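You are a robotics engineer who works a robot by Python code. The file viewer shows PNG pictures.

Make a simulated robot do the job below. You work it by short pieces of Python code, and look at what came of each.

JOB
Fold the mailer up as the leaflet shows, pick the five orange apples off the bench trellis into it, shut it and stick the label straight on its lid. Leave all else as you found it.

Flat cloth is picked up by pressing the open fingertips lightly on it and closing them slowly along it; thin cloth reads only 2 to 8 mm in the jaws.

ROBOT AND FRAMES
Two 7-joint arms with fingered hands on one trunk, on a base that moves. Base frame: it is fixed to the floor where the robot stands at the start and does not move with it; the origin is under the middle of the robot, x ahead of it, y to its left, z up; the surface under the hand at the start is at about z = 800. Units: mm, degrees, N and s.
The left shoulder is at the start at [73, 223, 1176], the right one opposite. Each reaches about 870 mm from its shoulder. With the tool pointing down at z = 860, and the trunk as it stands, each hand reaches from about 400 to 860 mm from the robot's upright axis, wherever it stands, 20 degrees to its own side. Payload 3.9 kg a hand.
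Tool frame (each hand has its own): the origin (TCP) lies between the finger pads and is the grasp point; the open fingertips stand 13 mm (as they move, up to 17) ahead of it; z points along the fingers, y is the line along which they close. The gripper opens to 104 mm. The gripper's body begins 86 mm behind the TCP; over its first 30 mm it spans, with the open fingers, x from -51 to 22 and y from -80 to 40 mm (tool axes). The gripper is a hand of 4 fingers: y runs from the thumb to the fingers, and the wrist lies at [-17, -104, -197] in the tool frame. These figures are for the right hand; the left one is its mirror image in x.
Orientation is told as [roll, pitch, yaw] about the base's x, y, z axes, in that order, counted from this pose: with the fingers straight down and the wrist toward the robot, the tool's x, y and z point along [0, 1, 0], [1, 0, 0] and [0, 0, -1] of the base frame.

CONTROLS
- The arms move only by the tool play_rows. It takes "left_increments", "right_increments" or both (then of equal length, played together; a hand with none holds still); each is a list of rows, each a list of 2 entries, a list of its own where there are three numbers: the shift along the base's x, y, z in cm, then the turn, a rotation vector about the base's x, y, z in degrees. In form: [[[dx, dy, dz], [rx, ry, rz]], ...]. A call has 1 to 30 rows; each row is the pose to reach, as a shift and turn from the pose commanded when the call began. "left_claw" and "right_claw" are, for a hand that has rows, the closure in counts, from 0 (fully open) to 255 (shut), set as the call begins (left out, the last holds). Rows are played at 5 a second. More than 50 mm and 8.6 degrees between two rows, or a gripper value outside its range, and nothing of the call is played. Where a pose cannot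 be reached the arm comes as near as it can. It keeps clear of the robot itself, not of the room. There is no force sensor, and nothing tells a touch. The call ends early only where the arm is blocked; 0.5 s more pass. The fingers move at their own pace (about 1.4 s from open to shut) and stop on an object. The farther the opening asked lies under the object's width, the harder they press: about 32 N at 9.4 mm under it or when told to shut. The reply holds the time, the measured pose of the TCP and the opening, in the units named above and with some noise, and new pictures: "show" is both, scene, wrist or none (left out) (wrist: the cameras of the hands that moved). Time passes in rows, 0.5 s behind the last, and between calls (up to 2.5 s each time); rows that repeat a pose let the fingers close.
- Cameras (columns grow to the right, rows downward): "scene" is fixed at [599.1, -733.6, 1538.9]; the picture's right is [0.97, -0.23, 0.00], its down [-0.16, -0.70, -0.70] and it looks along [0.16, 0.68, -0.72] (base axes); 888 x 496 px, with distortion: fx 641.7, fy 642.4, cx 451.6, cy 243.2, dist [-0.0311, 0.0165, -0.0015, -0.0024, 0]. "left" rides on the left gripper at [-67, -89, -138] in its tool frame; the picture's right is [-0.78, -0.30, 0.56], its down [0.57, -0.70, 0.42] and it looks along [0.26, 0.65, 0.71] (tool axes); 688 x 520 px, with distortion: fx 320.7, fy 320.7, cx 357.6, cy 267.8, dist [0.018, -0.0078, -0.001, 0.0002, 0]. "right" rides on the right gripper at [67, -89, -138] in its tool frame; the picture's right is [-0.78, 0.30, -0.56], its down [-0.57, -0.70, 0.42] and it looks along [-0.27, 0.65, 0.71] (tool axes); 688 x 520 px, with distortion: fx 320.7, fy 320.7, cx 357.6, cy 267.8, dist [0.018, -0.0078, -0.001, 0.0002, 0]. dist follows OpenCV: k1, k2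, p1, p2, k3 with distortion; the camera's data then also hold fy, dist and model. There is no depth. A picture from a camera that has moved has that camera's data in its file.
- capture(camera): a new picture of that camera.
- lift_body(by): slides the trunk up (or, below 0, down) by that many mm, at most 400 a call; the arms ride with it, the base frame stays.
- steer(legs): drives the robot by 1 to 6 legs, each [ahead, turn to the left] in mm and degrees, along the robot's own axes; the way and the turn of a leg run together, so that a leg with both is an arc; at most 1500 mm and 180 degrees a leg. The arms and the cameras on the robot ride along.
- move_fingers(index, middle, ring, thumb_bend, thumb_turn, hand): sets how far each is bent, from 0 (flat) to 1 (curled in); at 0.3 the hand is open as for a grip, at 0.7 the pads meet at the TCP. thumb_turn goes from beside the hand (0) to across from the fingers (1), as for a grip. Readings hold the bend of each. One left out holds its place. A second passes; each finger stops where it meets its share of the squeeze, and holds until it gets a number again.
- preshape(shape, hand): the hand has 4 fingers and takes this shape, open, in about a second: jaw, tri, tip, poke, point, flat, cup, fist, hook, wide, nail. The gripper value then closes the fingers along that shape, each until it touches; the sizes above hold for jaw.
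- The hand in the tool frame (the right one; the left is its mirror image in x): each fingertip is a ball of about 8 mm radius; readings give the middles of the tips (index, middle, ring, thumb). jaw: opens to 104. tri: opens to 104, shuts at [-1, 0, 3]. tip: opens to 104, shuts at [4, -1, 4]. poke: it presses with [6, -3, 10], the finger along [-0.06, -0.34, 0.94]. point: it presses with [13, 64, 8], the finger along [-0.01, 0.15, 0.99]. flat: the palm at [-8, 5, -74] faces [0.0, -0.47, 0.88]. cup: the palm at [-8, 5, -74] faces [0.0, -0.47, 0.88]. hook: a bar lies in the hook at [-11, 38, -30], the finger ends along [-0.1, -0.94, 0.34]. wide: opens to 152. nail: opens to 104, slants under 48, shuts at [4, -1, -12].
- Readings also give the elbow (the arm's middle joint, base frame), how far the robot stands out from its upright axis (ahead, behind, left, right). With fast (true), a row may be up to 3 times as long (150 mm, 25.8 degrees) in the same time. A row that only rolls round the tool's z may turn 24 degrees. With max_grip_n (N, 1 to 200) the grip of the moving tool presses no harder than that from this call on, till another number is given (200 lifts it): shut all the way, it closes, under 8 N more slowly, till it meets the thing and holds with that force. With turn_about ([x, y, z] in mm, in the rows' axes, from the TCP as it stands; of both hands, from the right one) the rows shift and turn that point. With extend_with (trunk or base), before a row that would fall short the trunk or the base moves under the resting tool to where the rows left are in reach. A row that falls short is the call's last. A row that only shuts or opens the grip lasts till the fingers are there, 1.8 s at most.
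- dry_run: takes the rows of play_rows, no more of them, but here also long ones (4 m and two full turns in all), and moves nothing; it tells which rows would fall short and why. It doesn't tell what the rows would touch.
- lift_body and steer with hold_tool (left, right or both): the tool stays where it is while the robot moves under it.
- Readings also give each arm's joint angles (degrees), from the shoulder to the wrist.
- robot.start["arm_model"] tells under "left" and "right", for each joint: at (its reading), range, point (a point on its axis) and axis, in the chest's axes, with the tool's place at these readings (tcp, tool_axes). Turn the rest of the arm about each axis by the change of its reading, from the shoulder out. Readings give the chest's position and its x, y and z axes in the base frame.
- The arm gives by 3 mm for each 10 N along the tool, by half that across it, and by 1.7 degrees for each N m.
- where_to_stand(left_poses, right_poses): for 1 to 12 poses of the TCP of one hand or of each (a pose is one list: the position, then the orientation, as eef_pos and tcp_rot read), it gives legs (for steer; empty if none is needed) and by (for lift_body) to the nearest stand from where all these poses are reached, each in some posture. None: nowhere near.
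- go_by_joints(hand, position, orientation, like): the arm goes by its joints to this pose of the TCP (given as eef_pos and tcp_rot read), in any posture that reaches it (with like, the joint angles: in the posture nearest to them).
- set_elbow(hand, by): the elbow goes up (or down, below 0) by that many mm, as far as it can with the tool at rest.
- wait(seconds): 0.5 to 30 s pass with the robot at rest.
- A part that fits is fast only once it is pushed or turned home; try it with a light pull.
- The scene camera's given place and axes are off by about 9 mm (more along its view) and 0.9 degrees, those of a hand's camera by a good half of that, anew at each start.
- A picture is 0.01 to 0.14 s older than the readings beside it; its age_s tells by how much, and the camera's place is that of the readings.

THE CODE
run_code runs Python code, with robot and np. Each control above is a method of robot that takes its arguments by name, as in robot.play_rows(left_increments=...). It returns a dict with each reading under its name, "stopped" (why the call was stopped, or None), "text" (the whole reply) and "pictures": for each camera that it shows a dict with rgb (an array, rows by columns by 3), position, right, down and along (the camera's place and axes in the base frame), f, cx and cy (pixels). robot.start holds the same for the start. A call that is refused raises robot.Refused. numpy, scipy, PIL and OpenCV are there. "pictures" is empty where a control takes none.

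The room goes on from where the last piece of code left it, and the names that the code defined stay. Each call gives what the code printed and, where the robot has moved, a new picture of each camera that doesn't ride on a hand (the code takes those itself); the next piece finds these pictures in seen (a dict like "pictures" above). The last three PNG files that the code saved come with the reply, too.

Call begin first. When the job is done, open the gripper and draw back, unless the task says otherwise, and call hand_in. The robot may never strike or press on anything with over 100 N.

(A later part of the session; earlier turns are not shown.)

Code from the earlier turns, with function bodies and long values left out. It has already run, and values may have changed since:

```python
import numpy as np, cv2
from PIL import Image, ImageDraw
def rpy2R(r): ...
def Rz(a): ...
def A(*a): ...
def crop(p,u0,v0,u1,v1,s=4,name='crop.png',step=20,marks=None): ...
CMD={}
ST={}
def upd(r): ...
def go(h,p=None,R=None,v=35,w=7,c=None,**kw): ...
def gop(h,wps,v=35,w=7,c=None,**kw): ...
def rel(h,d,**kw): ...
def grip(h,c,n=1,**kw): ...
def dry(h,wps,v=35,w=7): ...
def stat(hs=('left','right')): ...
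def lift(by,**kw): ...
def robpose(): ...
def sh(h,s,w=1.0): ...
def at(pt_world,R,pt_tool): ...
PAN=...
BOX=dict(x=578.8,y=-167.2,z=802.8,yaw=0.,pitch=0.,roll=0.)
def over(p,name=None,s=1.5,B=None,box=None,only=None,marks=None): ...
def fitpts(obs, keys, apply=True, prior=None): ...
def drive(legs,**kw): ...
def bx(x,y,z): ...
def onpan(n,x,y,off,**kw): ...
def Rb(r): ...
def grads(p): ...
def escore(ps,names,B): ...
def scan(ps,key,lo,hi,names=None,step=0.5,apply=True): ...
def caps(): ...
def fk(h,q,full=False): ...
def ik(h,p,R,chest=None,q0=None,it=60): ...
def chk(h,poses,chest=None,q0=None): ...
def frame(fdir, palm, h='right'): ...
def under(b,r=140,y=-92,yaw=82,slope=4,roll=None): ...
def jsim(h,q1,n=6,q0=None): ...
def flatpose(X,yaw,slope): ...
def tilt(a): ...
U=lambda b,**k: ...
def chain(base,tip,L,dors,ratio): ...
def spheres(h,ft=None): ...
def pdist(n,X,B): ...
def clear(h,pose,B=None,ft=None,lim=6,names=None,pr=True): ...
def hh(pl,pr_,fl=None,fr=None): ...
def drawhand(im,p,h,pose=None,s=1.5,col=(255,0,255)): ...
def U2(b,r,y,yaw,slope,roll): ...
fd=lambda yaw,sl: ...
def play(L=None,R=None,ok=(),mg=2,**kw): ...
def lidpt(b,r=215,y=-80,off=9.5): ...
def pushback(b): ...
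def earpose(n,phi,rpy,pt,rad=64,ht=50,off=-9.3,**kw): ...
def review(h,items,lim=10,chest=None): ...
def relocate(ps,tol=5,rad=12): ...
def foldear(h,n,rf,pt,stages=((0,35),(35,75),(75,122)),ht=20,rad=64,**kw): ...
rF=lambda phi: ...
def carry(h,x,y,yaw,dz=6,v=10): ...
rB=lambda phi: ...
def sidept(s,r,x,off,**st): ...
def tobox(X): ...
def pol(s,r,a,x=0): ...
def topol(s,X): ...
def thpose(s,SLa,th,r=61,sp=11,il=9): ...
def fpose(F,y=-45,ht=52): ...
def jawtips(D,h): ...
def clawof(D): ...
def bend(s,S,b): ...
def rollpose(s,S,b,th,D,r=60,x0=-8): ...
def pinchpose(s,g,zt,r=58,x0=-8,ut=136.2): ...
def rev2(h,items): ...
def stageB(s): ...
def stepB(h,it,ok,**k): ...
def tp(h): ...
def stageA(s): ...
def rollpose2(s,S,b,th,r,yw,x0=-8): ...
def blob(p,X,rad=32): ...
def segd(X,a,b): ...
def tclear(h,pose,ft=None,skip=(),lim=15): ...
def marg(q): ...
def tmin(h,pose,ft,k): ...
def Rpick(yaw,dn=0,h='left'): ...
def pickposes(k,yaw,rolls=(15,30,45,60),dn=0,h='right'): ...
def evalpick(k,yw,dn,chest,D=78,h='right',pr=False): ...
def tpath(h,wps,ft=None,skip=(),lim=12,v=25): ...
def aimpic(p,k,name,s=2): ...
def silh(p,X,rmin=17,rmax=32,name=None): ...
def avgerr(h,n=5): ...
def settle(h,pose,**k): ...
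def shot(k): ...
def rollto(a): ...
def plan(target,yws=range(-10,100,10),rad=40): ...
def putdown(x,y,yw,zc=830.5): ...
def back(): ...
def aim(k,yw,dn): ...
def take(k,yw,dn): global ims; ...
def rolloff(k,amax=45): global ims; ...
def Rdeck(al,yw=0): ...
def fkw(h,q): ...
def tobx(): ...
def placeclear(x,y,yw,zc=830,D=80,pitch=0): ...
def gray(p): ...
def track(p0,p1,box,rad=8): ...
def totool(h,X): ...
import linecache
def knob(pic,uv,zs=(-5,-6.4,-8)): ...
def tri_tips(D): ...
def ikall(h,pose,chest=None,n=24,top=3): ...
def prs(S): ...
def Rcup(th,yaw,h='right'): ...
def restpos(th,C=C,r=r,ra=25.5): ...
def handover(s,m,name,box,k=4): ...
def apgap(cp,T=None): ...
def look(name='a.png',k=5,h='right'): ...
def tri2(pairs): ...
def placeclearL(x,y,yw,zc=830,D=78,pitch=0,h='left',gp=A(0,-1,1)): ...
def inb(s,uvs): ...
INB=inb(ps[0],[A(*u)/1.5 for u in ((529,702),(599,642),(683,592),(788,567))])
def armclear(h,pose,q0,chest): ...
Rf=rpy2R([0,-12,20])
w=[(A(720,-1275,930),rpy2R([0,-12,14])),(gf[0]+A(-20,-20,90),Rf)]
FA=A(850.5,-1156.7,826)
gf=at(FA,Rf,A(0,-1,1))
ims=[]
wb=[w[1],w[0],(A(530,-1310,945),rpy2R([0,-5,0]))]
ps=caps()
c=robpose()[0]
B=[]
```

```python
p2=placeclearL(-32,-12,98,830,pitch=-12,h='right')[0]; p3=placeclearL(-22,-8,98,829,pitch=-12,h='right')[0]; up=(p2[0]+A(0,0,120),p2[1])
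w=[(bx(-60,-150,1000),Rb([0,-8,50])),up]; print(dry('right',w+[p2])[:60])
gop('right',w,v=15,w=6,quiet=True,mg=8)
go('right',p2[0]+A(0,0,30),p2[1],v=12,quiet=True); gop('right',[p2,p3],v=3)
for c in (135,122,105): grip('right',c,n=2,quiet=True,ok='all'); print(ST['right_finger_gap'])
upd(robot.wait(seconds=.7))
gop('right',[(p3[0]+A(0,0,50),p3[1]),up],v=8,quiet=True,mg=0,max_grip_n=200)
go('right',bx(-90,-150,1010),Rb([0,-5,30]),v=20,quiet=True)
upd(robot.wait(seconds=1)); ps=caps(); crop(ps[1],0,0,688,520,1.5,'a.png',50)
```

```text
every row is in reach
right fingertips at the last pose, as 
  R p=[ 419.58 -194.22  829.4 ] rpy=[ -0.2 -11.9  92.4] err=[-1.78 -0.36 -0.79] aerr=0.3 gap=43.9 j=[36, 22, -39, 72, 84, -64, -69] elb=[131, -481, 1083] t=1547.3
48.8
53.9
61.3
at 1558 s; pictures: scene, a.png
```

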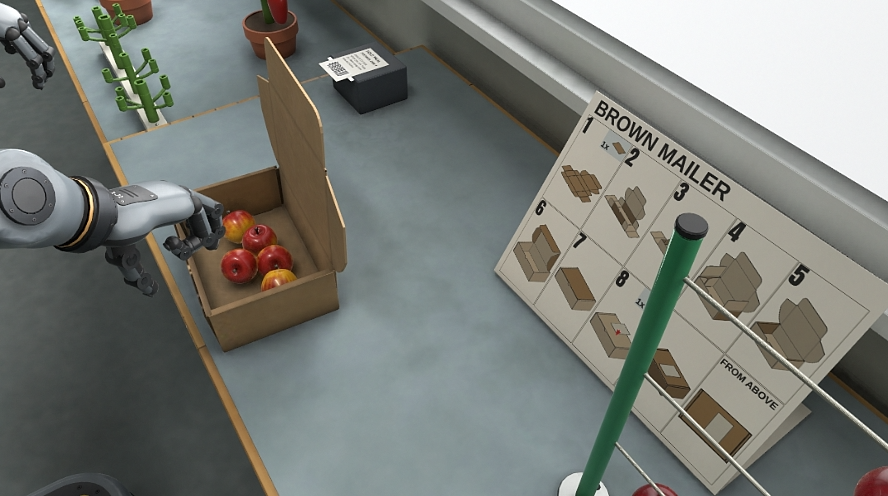

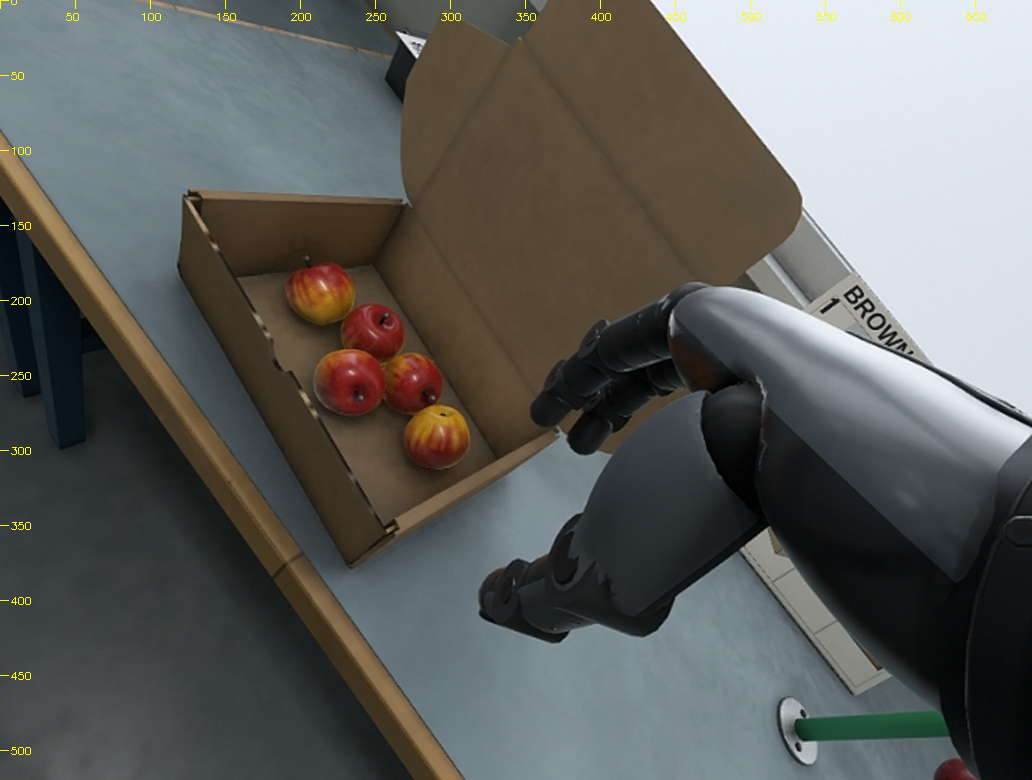

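```python
HANG={'T2','B1','B3'}
INB=inb(ps[1],[A(*u)/1.5 for u in ((321,293),(372,332),(412,383),(436,436),(350,382))]); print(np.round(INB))
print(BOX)
allsrc={k:''.join(linecache.cache[k][2]) for k in linecache.cache if k.startswith('code') and len(linecache.cache[k])>2}
import re
def src(n):
    for k in sorted(allsrc,key=lambda s:-int(s[4:])):
        m=re.search(r'^def '+n+r'\(.*?(?=^\S)',allsrc[k]+'\nX',re.S|re.M)
        if m: return m.group(0)
    return n+' none'
for n in ('onpan','W','over','fitpts','clear','review','rev2','fpose','carry','scan','both','go','gop','path','Rb','bx','at','tp'): print(src(n))
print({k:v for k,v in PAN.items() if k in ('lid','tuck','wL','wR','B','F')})
```

```text
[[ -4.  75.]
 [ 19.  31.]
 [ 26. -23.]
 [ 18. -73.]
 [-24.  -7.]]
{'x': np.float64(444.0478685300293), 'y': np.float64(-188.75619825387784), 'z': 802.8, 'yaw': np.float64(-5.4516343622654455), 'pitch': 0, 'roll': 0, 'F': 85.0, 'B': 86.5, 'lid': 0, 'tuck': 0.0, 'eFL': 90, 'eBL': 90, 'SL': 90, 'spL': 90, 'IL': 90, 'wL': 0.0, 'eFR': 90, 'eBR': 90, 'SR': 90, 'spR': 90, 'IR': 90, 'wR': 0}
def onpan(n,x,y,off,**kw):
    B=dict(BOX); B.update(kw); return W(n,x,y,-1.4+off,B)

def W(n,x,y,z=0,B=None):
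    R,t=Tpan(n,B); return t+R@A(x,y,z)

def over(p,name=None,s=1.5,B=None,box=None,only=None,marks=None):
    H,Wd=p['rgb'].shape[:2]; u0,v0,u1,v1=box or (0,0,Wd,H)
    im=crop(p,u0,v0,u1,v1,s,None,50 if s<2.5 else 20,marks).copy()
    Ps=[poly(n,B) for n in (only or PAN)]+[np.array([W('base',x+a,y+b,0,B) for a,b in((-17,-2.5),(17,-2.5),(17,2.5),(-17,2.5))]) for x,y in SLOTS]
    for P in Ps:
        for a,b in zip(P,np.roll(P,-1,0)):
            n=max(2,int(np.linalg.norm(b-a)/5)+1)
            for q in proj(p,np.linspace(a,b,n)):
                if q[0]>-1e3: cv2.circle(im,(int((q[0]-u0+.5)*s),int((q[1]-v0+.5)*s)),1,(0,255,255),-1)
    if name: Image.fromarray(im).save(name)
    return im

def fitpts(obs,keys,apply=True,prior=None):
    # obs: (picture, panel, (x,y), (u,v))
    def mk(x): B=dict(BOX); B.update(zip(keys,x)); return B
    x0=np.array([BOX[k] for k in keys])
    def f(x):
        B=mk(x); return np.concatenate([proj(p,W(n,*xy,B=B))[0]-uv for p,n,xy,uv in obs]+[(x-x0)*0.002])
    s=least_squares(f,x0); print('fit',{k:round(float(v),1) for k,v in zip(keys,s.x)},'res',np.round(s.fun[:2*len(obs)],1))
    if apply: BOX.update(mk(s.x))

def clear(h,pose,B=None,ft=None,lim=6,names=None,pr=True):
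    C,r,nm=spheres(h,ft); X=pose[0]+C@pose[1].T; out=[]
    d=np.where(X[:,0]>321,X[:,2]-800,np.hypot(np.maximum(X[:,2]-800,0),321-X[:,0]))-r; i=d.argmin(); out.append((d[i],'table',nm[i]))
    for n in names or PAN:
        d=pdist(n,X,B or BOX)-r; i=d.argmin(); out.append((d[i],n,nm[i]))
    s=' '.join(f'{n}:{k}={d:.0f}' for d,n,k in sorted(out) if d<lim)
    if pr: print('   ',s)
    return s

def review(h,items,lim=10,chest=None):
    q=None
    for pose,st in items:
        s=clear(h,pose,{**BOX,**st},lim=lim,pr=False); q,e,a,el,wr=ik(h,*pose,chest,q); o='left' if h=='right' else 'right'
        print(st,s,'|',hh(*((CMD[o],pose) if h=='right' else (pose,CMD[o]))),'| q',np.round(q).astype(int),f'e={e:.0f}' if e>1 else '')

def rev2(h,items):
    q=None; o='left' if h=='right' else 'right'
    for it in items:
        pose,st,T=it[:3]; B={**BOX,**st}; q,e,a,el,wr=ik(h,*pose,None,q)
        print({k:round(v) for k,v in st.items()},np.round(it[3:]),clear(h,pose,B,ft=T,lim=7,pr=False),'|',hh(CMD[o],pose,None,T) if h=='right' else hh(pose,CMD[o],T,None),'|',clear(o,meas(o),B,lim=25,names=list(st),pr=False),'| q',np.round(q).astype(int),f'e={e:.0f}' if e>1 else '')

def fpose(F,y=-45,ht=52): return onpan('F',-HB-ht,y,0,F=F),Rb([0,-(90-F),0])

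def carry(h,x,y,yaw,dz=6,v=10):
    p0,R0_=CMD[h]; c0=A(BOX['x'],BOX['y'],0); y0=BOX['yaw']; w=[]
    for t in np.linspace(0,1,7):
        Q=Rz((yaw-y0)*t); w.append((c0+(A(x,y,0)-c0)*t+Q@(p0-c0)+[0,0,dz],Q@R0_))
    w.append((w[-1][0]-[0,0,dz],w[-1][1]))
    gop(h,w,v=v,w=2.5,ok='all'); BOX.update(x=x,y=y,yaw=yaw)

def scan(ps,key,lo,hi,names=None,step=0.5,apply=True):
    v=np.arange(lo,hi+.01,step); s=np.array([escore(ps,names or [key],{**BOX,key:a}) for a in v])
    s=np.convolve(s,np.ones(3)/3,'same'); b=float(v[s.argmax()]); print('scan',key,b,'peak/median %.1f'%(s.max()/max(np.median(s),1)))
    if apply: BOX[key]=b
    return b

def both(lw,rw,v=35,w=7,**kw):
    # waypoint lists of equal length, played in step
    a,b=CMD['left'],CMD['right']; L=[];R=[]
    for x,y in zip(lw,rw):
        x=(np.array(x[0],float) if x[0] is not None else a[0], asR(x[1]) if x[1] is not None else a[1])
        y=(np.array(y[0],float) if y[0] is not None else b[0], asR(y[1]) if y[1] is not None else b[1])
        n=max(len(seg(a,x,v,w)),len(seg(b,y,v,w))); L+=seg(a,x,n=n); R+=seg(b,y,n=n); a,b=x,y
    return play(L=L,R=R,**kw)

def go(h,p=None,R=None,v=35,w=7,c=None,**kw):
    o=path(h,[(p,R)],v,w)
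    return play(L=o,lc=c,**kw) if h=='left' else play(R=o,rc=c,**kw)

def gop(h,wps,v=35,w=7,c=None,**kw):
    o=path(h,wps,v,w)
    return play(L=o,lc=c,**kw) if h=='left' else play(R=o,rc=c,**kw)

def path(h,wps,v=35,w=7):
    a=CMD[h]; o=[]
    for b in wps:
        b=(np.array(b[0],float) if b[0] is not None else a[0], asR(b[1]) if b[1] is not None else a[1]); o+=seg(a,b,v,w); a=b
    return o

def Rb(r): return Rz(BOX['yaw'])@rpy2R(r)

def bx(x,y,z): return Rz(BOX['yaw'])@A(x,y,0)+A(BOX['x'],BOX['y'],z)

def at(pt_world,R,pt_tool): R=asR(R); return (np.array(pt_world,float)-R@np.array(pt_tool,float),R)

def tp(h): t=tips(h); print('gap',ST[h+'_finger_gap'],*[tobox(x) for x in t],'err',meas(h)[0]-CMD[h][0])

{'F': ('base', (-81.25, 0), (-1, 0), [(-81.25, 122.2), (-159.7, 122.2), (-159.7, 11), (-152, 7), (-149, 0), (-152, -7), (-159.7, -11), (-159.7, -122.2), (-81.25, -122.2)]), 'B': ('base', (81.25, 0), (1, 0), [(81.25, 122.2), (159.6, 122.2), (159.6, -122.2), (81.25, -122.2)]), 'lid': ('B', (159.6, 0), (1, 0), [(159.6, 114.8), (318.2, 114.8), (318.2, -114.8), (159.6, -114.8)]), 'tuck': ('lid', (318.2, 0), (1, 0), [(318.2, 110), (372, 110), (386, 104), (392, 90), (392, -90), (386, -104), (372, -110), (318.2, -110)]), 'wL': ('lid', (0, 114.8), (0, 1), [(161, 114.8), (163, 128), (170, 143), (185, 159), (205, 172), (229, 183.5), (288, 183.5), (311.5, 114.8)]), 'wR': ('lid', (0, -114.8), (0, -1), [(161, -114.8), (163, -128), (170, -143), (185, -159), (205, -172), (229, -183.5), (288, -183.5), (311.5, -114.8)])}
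at 1558 s; pictures: none, as the robot has not moved
```

```python
over(ps[2],'a.png',3,box=(140,20,400,370)); over(ps[1],'b.png',1.8,box=(80,0,600,400))
crop(ps[2],490,190,780,496,4,'c.png',None)
```

```text
at 1558 s; pictures: a.png, b.png, c.png
```

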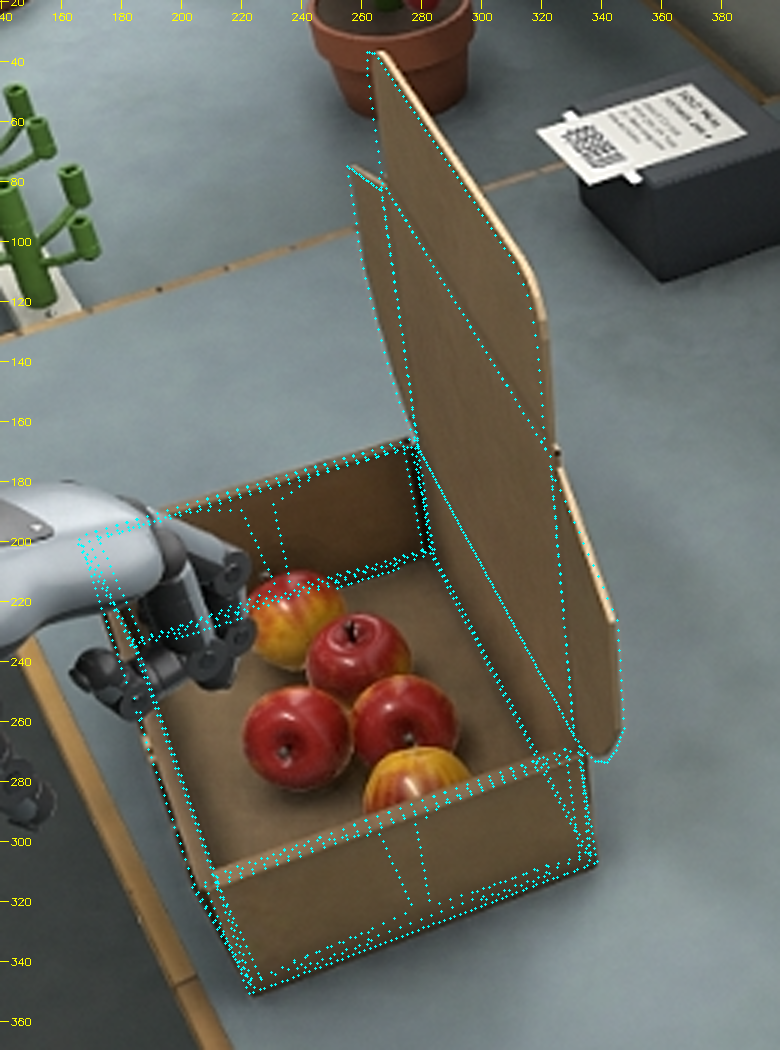

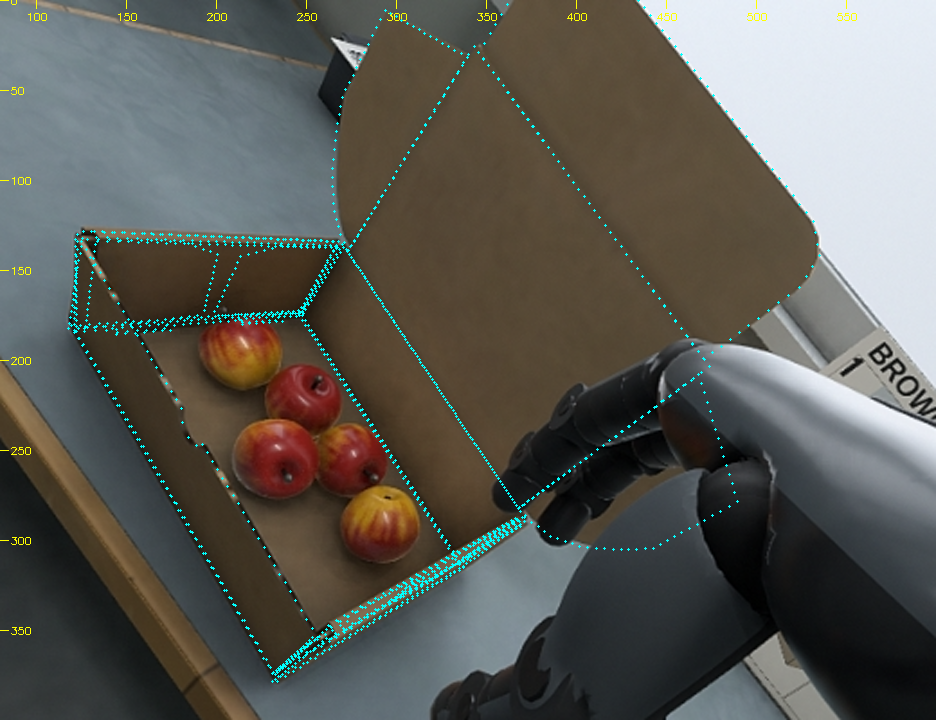

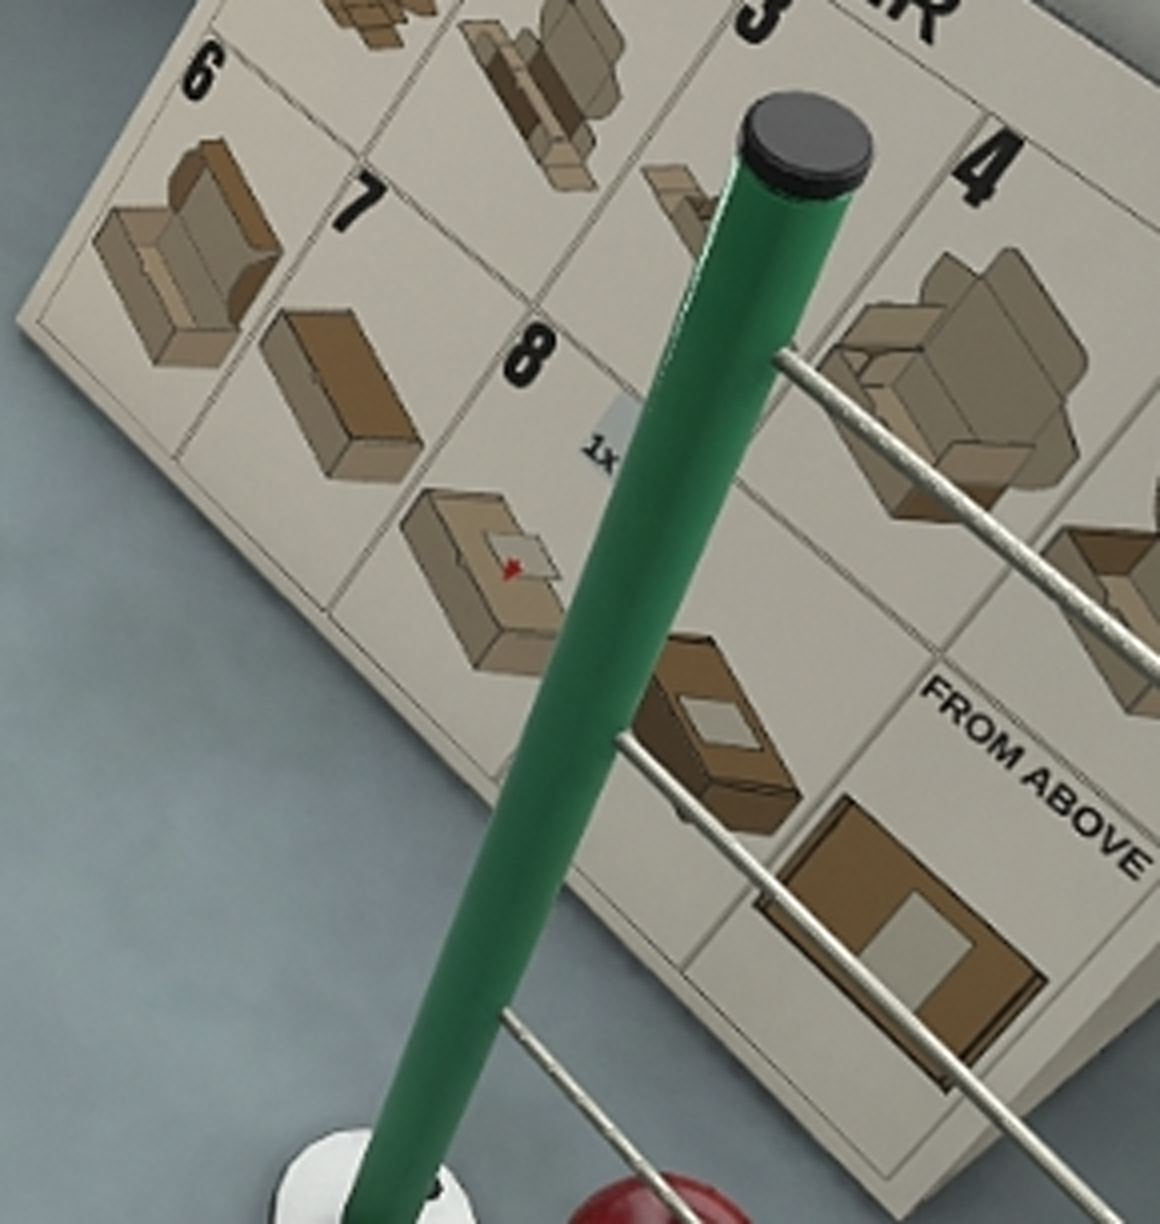

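```python
def Rside(hd,dn,h):
    # tool z at box heading hd, dipped dn; index on top
    return Rpick(BOX['yaw']+hd,dn,h)
def wingpose(w,h='right',hgt=70,r0=55,r1=42,dn=10,hd0=98,hd1=72,off=-9.6,**kw):
    sg=-1 if h=='right' else 1; t=np.clip(w/124,0,1.1); n='wR' if h=='right' else 'wL'
    P=onpan(n,159.6+hgt,sg*(114.8+r0+(r1-r0)*t),off,**{n:w},**kw)
    return at(P,Rside(-sg*(hd0+(hd1-hd0)*t),dn,h),A(-sg*10,39,4))
def T3f(D,h):
    T=jawtips(D,h); T[2]=A(-30 if h=='right' else 30,-7,-54); return T
hold=fpose(86,55,56); cmdL=CMD['left']; CMD['left']=hold
ch=(A(-138.7,-187.3,1230),0.)
q=A(20,30,-20,90,-30,-60,130)
for w in (-12,0,30,60,90,110,125):
    ps_=wingpose(w); q,e,a,el,wr=ik('right',*ps_,chest=ch,q0=q)
    print(w,clear('right',ps_,{**BOX,'wR':max(w,0)},ft=T3f(79,'right'),lim=20,pr=False),'|',hh(hold,ps_,jawtips(19,'left'),T3f(79,'right')),np.round(q).astype(int),round(e),np.round(el).astype(int))
CMD['left']=cmdL
print(prs(ikall('right',wingpose(60),chest=ch,n=16))); print(prs(ikall('left',hold,chest=ch,n=10)))
```

```text
-12 wR:idx3=11 | L.idx1-R.th3=228 [ 46  62 -83  74  34  42 120] 0 [ 112 -628 1142]
0 wR:idx3=0 | L.idx1-R.th3=227 [ 48  64 -87  78  39  42 116] 0 [ 109 -635 1155]
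30 wR:idx3=0 | L.idx1-R.th3=205 [ 39  70 -77  95  50  31 101] 0 [  72 -658 1154]
60 wR:idx3=0 | L.idx1-R.th3=176 [ 23  69 -58 107  67  17  78] 0 [  32 -664 1124]
90 wR:idx3=1 | L.idx1-R.th3=144 [ -1  40 -23 112  62 -11  57] 0 [ -48 -587 1000]
110 wR:idx3=1 | L.idx1-R.th3=123 [ -5  26 -20 112  45 -17  61] 0 [ -66 -527  964]
125 wR:idx3=1 | L.idx1-R.th3=111 [ -6  18 -19 111  35 -19  65] 0 [ -71 -492  951]
m46 [56, 72, -93, 87, -118, -35, -76] el[105, -650, 1203] | m45 [9, 56, -41, 99, 14, 14, 118] el[-5, -637, 1059] | m38 [20, 67, -54, 106, 61, 15, 81] el[25, -661, 1113]
m30 [1, 10, -37, 114, -14, -74, 34] el[-38, 67, 943] | m18 [79, 53, -97, 112, -146, 59, -85] el[199, 183, 1240]
at 1558 s; pictures: none, as the robot has not moved
```

```python
go('right',bx(-40,-260,1020),Rb([0,-5,40]),v=25,quiet=True)
lift(-58); sh('left','jaw',1.0); grip('left',185,n=3,quiet=True)
hold=fpose(85.5,50,56)
gop('left',[(bx(-110,200,980),Rb([0,0,-10])),(hold[0]+A(0,0,70),hold[1])],v=25,quiet=True)
go('left',*hold,v=10); grip('left',255,n=4,max_grip_n=35,ok='all',quiet=True); tp('left')
rel('left',[0,0,-4],v=3,ok='all',quiet=True); tp('left')
ps=caps(); over(ps[2],'a.png',3,box=(140,20,400,370))
w0=wingpose(-14,hd0=100,hd1=80,dn=15); pre=(w0[0]+Rz(BOX['yaw'])@A(0,-70,10),w0[1]); pre0=(pre[0]+Rz(BOX['yaw'])@A(-50,-20,20),w0[1])
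print(dry('right',[pre0,pre,w0]+[wingpose(w,hd0=100,hd1=80,dn=15) for w in range(0,130,10)])[:300])
```

```text
jaw [0.3, 0.3, 0.3, 0.35, 0.98] [[-12.1, 58.0, 2.7], [11.0, 59.7, 3.9], [35.4, 59.0, 1.1], [-0.3, -60.3, 0.5]]
  L p=[ 363.58 -130.84  856.7 ] rpy=[-0.  -4.4 -5.6] err=[ 0.23 -0.01 -0.71] aerr=0.2 gap=26.6 j=[4, 14, -40, 114, -13, -74, 40] elb=[-27, 87, 947] t=1570.8
gap 0.0 [-81.77  42.96 851.34] [-81.47  60.16 853.46] [-82.3   80.36 856.3 ] [-95.55  51.12 852.16] err [-1.7  -0.06 -1.41]
gap 0.0 [-81.65  42.93 851.07] [-82.54  61.44 853.87] [-82.26  80.34 855.96] [-95.44  51.07 851.83] err [-1.6  -0.09  2.29]
every row is in reach
right fingertips at the last pose, as now bent (base frame): [[553.0, -111.0, 951.0], [554.0, -117.0, 931.0], [515.0, -182.0, 928.0], [477.0, -122.0, 942.0]]
at 1574 s; pictures: scene, a.png
```

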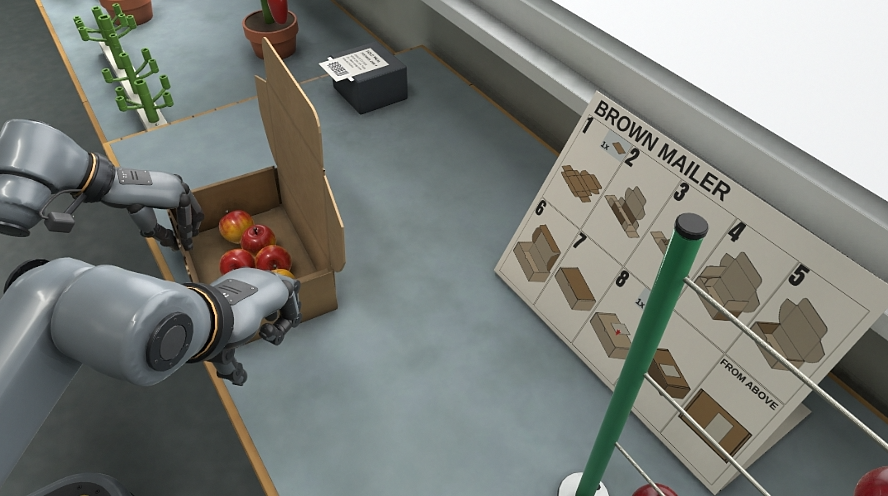

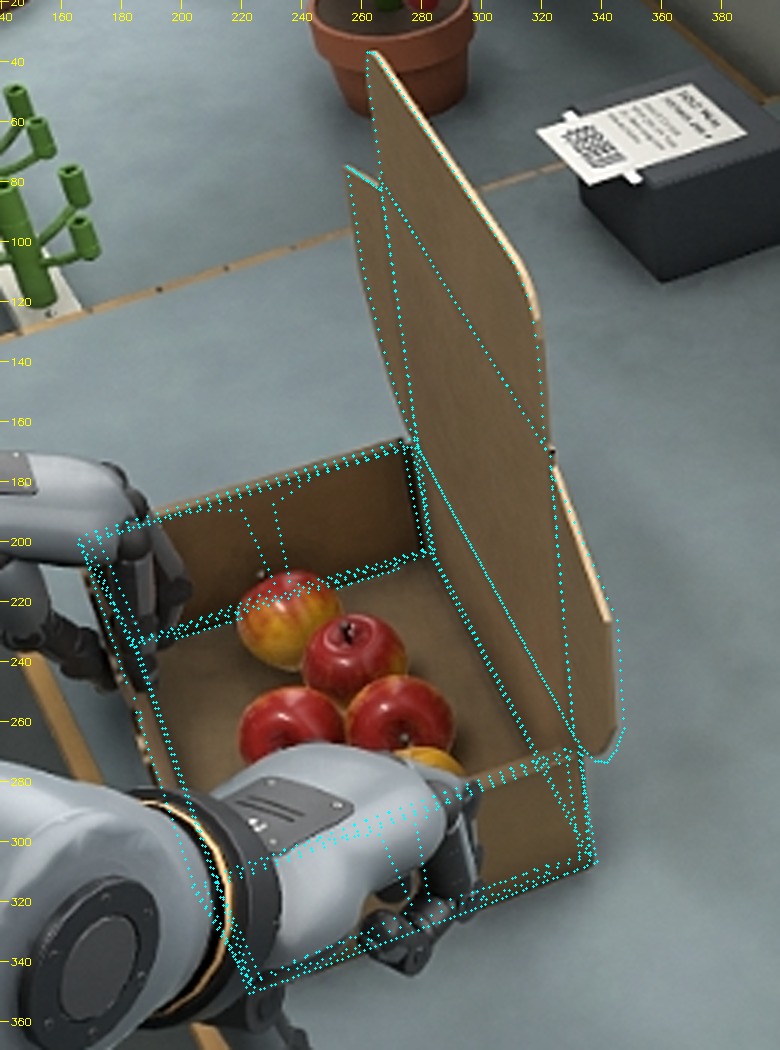

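```python
BOX['x']-=2.0
rel('left',[0,0,-2],v=3,ok='all',quiet=True)
WK=dict(hd0=100,hd1=80,dn=15)
w0=wingpose(-14,**WK); pre=(w0[0]+Rz(BOX['yaw'])@A(0,-70,10),w0[1]); pre0=(pre[0]+Rz(BOX['yaw'])@A(-50,-20,20),w0[1])
grip('right',100,n=2,quiet=True)
gop('right',[pre0,pre],v=25,quiet=True,mg=6); go('right',*w0,v=12,mg=4); tp('right')
ps=caps(); over(ps[1],'a.png',1.5); over(ps[2],'b.png',3,box=(140,20,400,370))
```

```text
R p=[ 499.56 -372.1   939.  ] rpy=[74.8  0.2  4.7] err=[-0.94  1.97 -0.66] aerr=0.3 gap=63.2 j=[20, 27, 3, 79, 96, -62, 9] elb=[64, -532, 1000] t=1580.6
gap 63.2 [ 112.91 -163.49  947.53] [ 112.79 -168.9   928.04] [  78.73 -237.42  924.38] [  35.31 -181.34  939.23] err [-0.94  1.97 -0.66]
at 1581 s; pictures: scene, a.png, b.png
```

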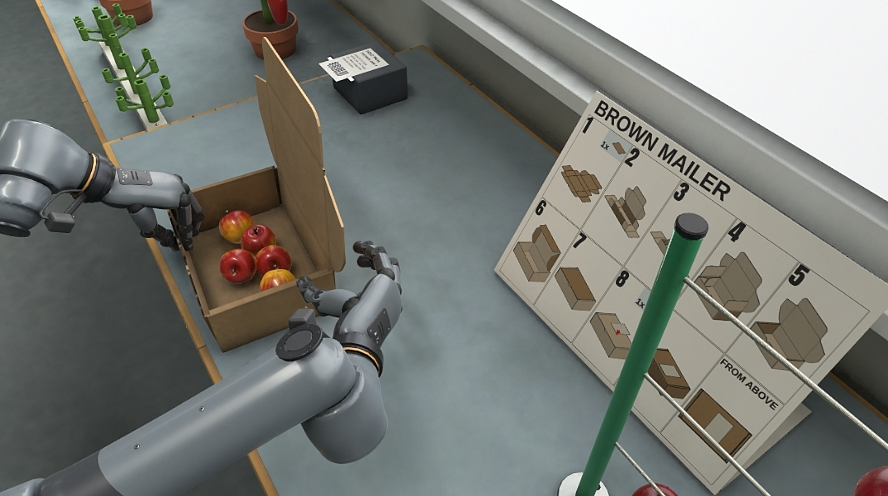

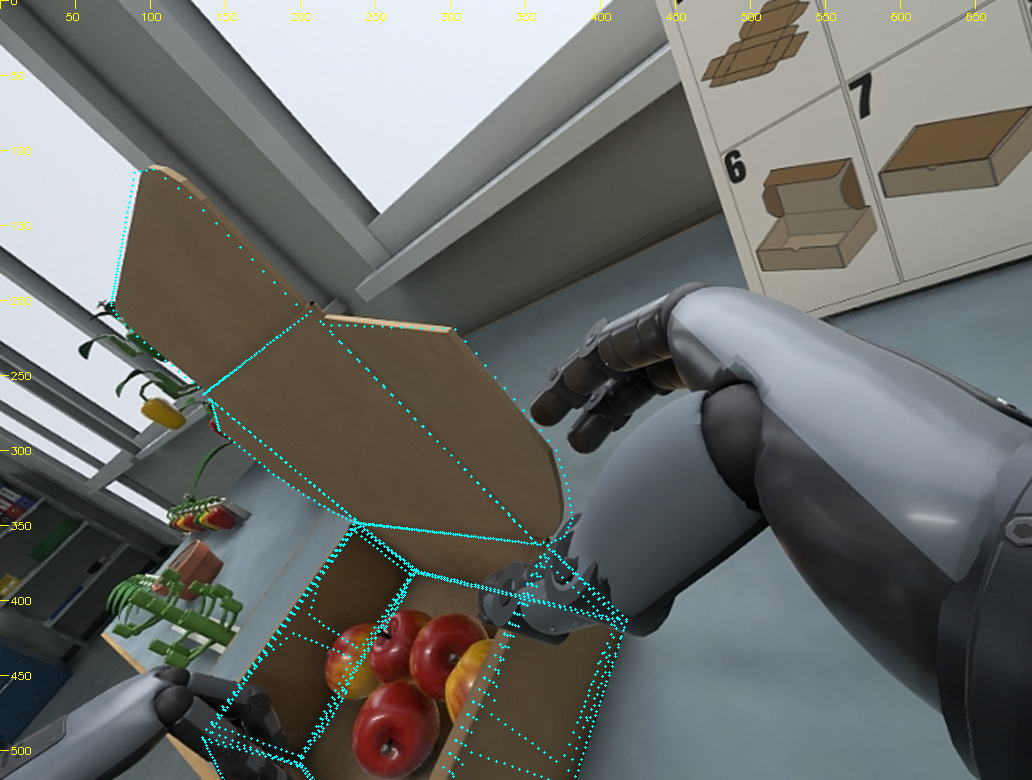

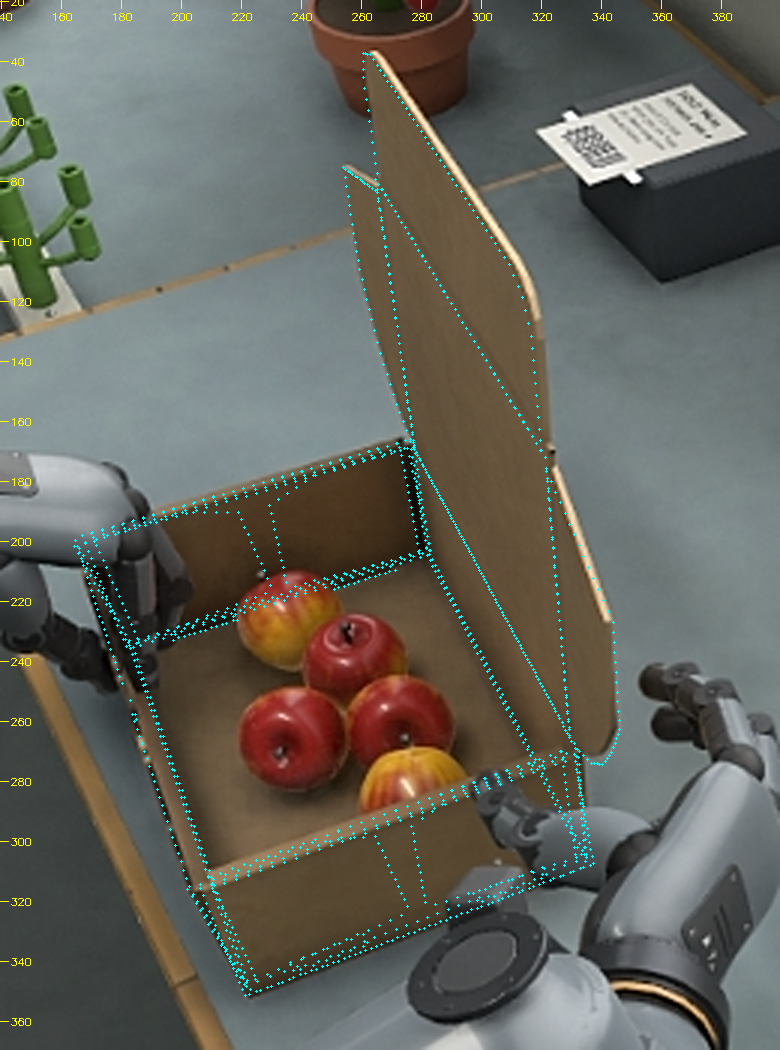

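```python
gop('right',[wingpose(w,**WK) for w in range(0,51,10)],v=5,ok=['wR'],quiet=True); tp('right')
BOX['wR']=50; ps=caps(); over(ps[1],'a.png',1.5); over(ps[2],'b.png',3,box=(140,20,400,370))
```

```text
gap 64.7 [  59.82 -154.61  949.71] [  59.25 -160.2   929.05] [  15.12 -222.63  926.36] [ -19.55 -160.77  941.26] err [ 0.2  -0.31 -1.89]
at 1584 s; pictures: scene, a.png, b.png
```

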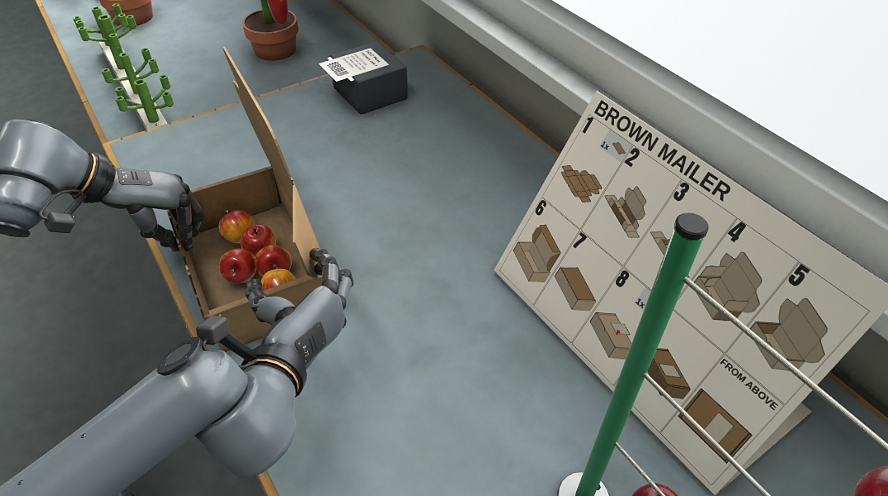

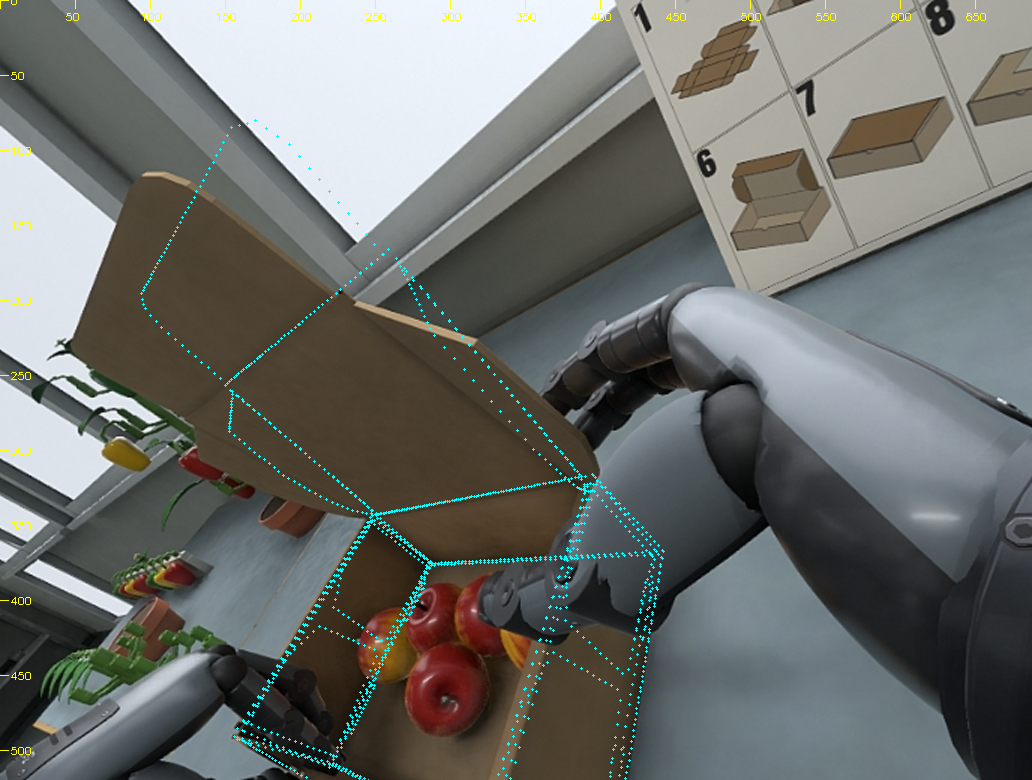

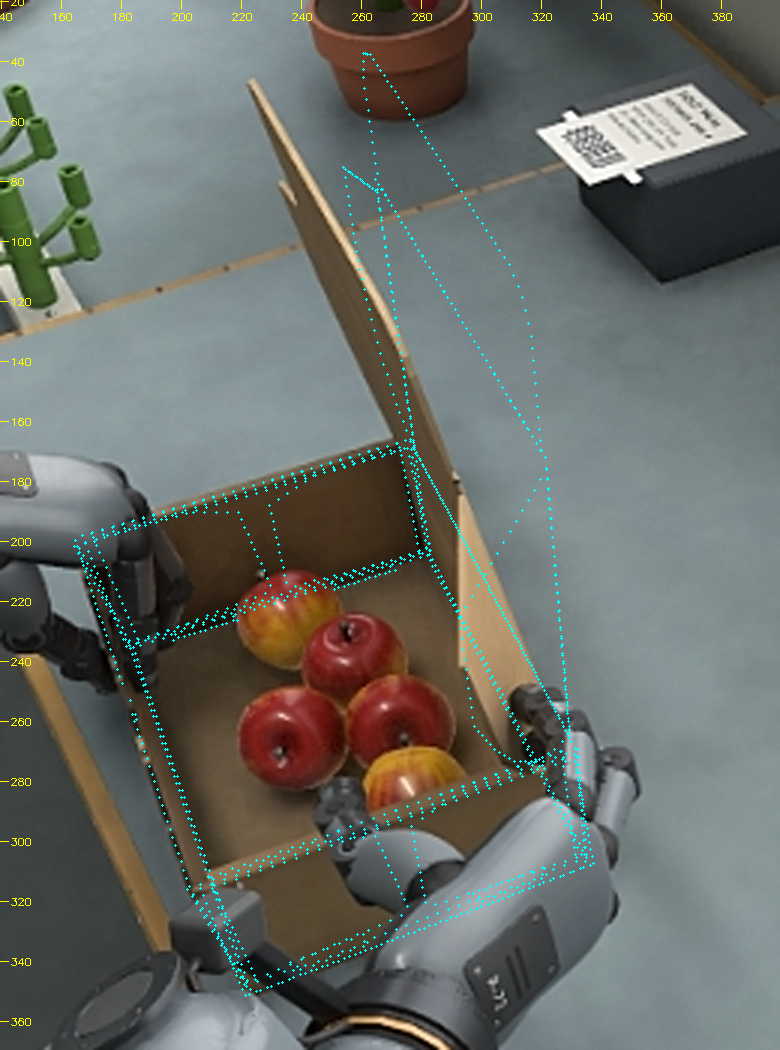

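```python
fitpts([(ps[2],'lid',(318.2,-114.8),(291.7,179.3)),(ps[2],'wR',(288,-183.5),(293.3,242.3)),(ps[1],'lid',(318.2,-114.8),(232,198)),(ps[1],'wR',(288,-183.5),(315,230)),(ps[2],'B',(159.6,122),(272,166))],['B','lid','wR'])
over(ps[1],'a.png',1.5); over(ps[2],'b.png',3,box=(140,20,400,370))
```

```text
fit {'B': 91.3, 'lid': 5.5, 'wR': 25.4} res [ 1.1  2.1 -0.3 -0.1 -1.6 -1.6  0.9  0.5  0.3  2.1]
at 1584 s; pictures: a.png, b.png
```

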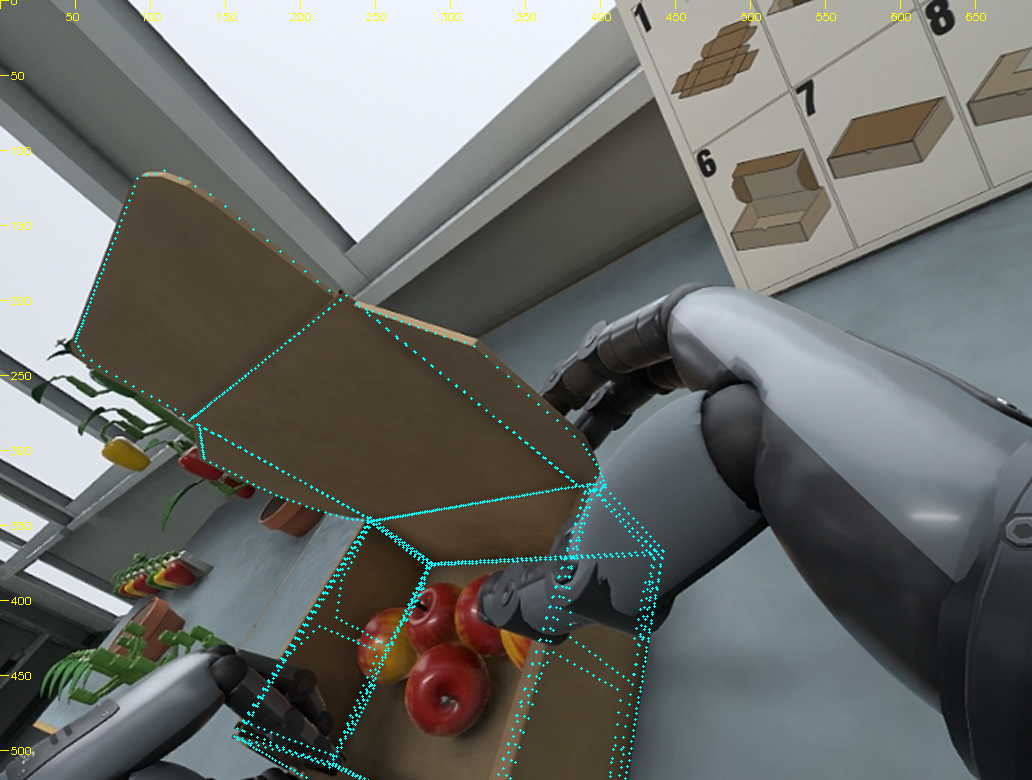

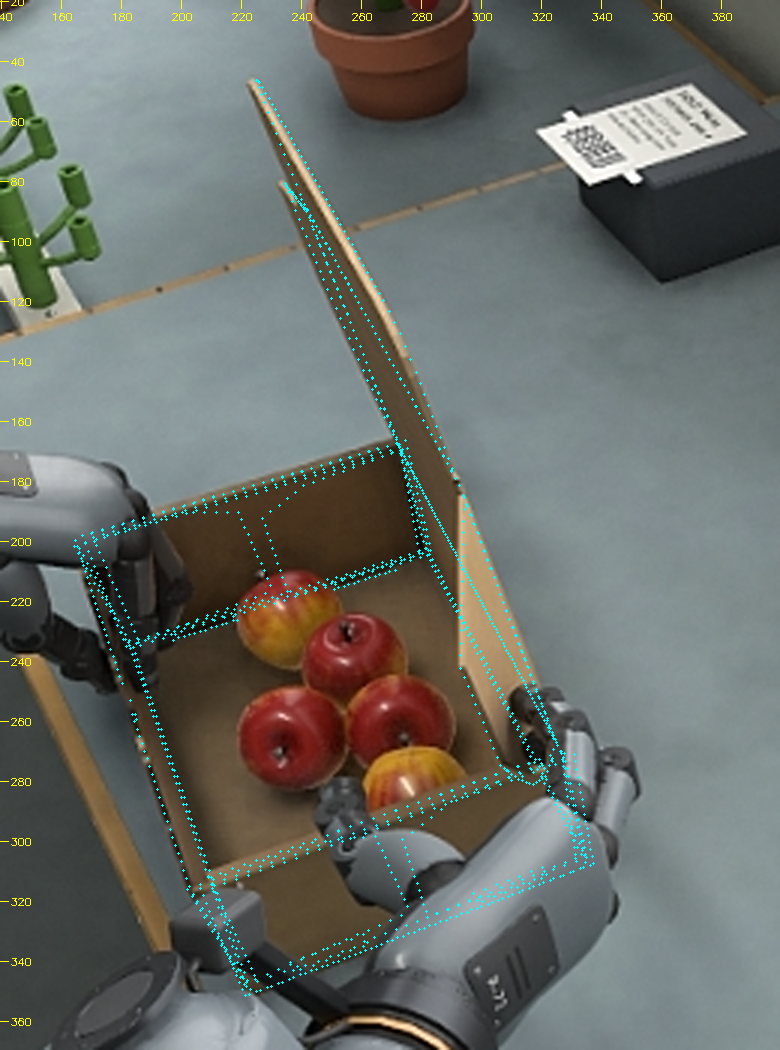

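```python
WK=dict(hd0=100,hd1=80,dn=15,r0=50,r1=43)
gop('right',[wingpose(w,B=91,lid=l,**WK) for w,l in ((35,7),(45,7.5),(55,7.5),(65,7),(75,6),(85,5))],v=5,ok=['wR'],quiet=True); tp('right')
BOX.update(wR=83,B=91,lid=5); ps=caps(); over(ps[1],'a.png',1.5); over(ps[2],'b.png',3,box=(140,20,400,370))
```

```text
gap 64.1 [  31.1  -129.5   945.29] [  29.58 -135.72  924.83] [ -19.86 -192.88  921.75] [ -48.47 -128.01  936.7 ] err [ 1.36 -1.09  0.29]
at 1587 s; pictures: scene, a.png, b.png
```

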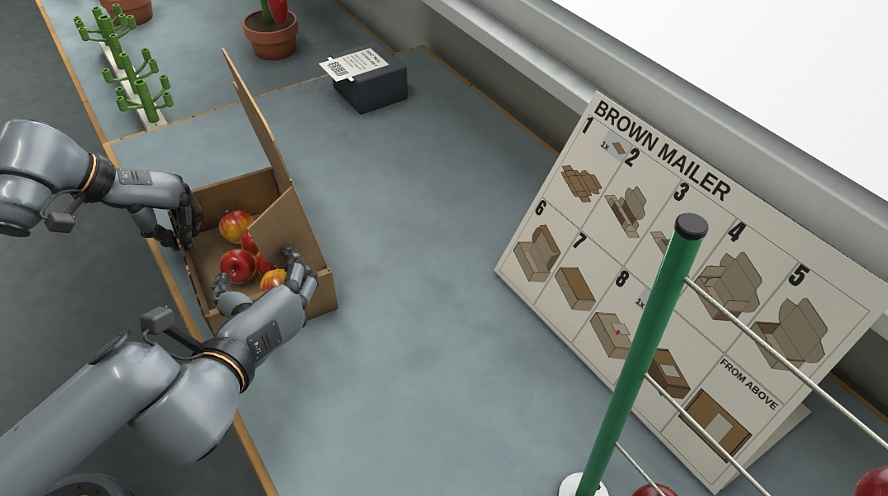

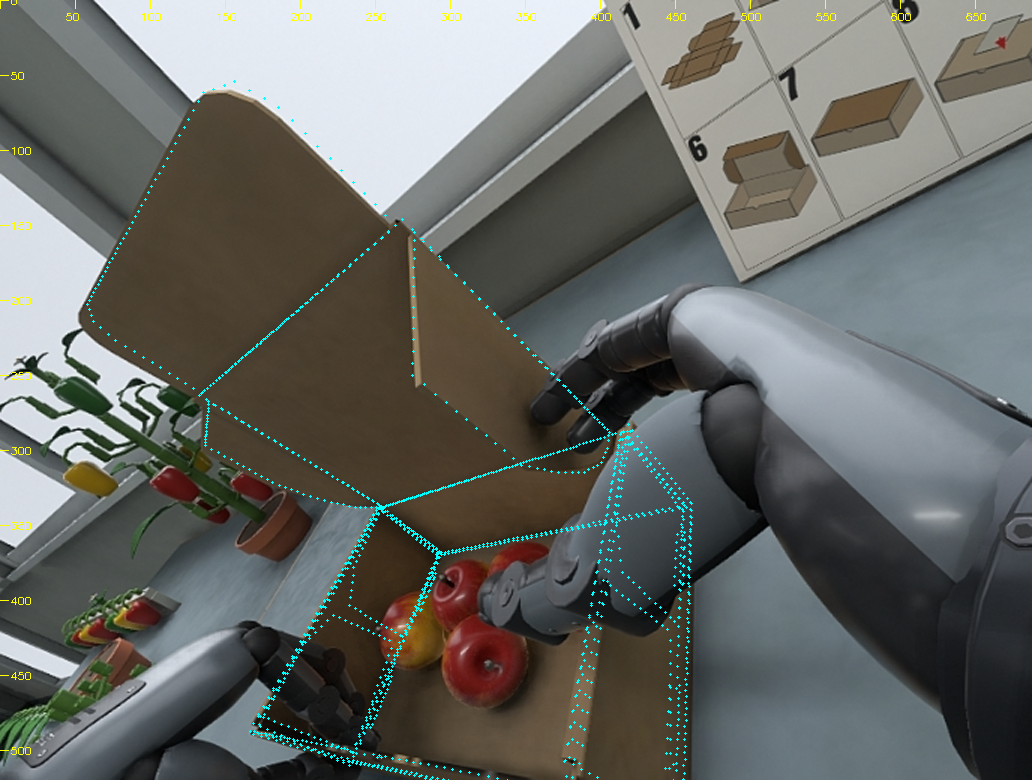

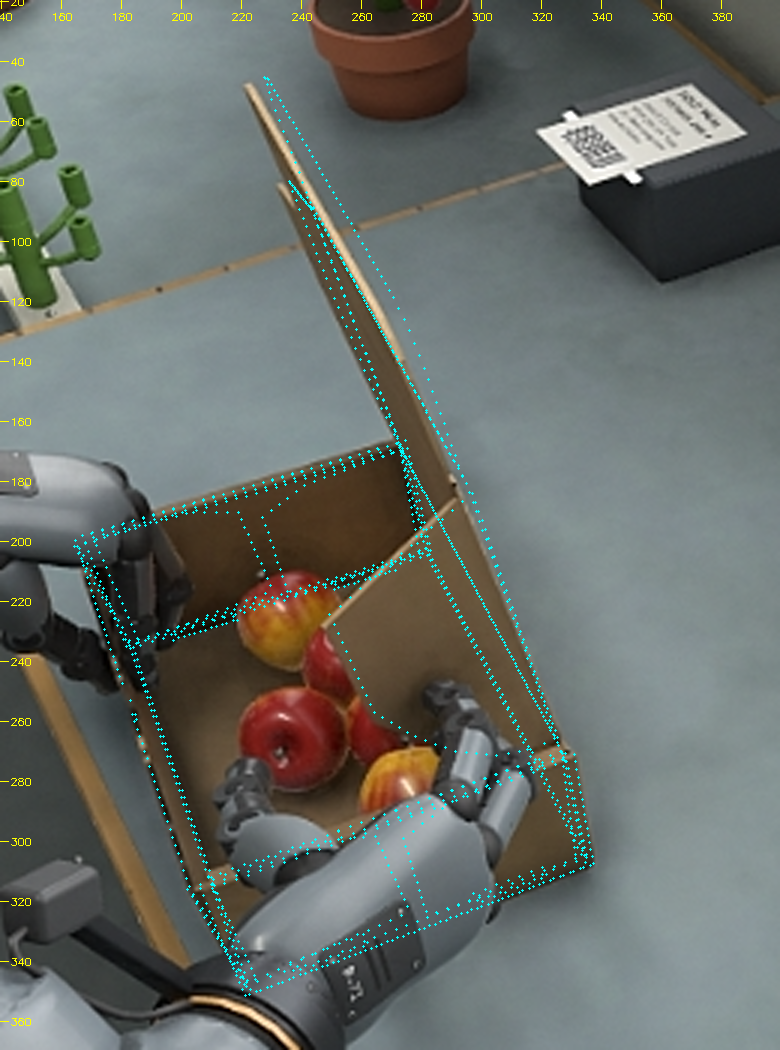

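```python
gop('right',[wingpose(w,B=91,lid=l,**WK) for w,l in ((95,5),(105,4.5),(115,4),(123,4))],v=5,ok=['wR'],quiet=True); tp('right')
BOX.update(wR=120,B=91,lid=5); pm=caps(); over(pm[2],'a.png',3,box=(140,20,400,370))
gop('right',[wingpose(w,B=90,lid=2,**WK) for w in (110,95,80)],v=6,ok=['wR'],quiet=True)
rel('right',Rz(BOX['yaw'])@A(-5,-35,5),v=8,ok=['wR'],quiet=True); upd(robot.wait(seconds=1))
BOX.update(wR=85,B=88,lid=0); ps=caps(); over(ps[2],'b.png',3,box=(140,20,400,370)); over(ps[1],'c.png',1.5)
```

```text
gap 62.6 [  32.27 -101.89  946.14] [  31.36 -106.91  925.56] [ -23.72 -158.69  922.79] [-45.41 -91.23 937.98] err [-0.03 -1.34  0.16]
at 1594 s; pictures: scene, a.png, b.png, c.png
```

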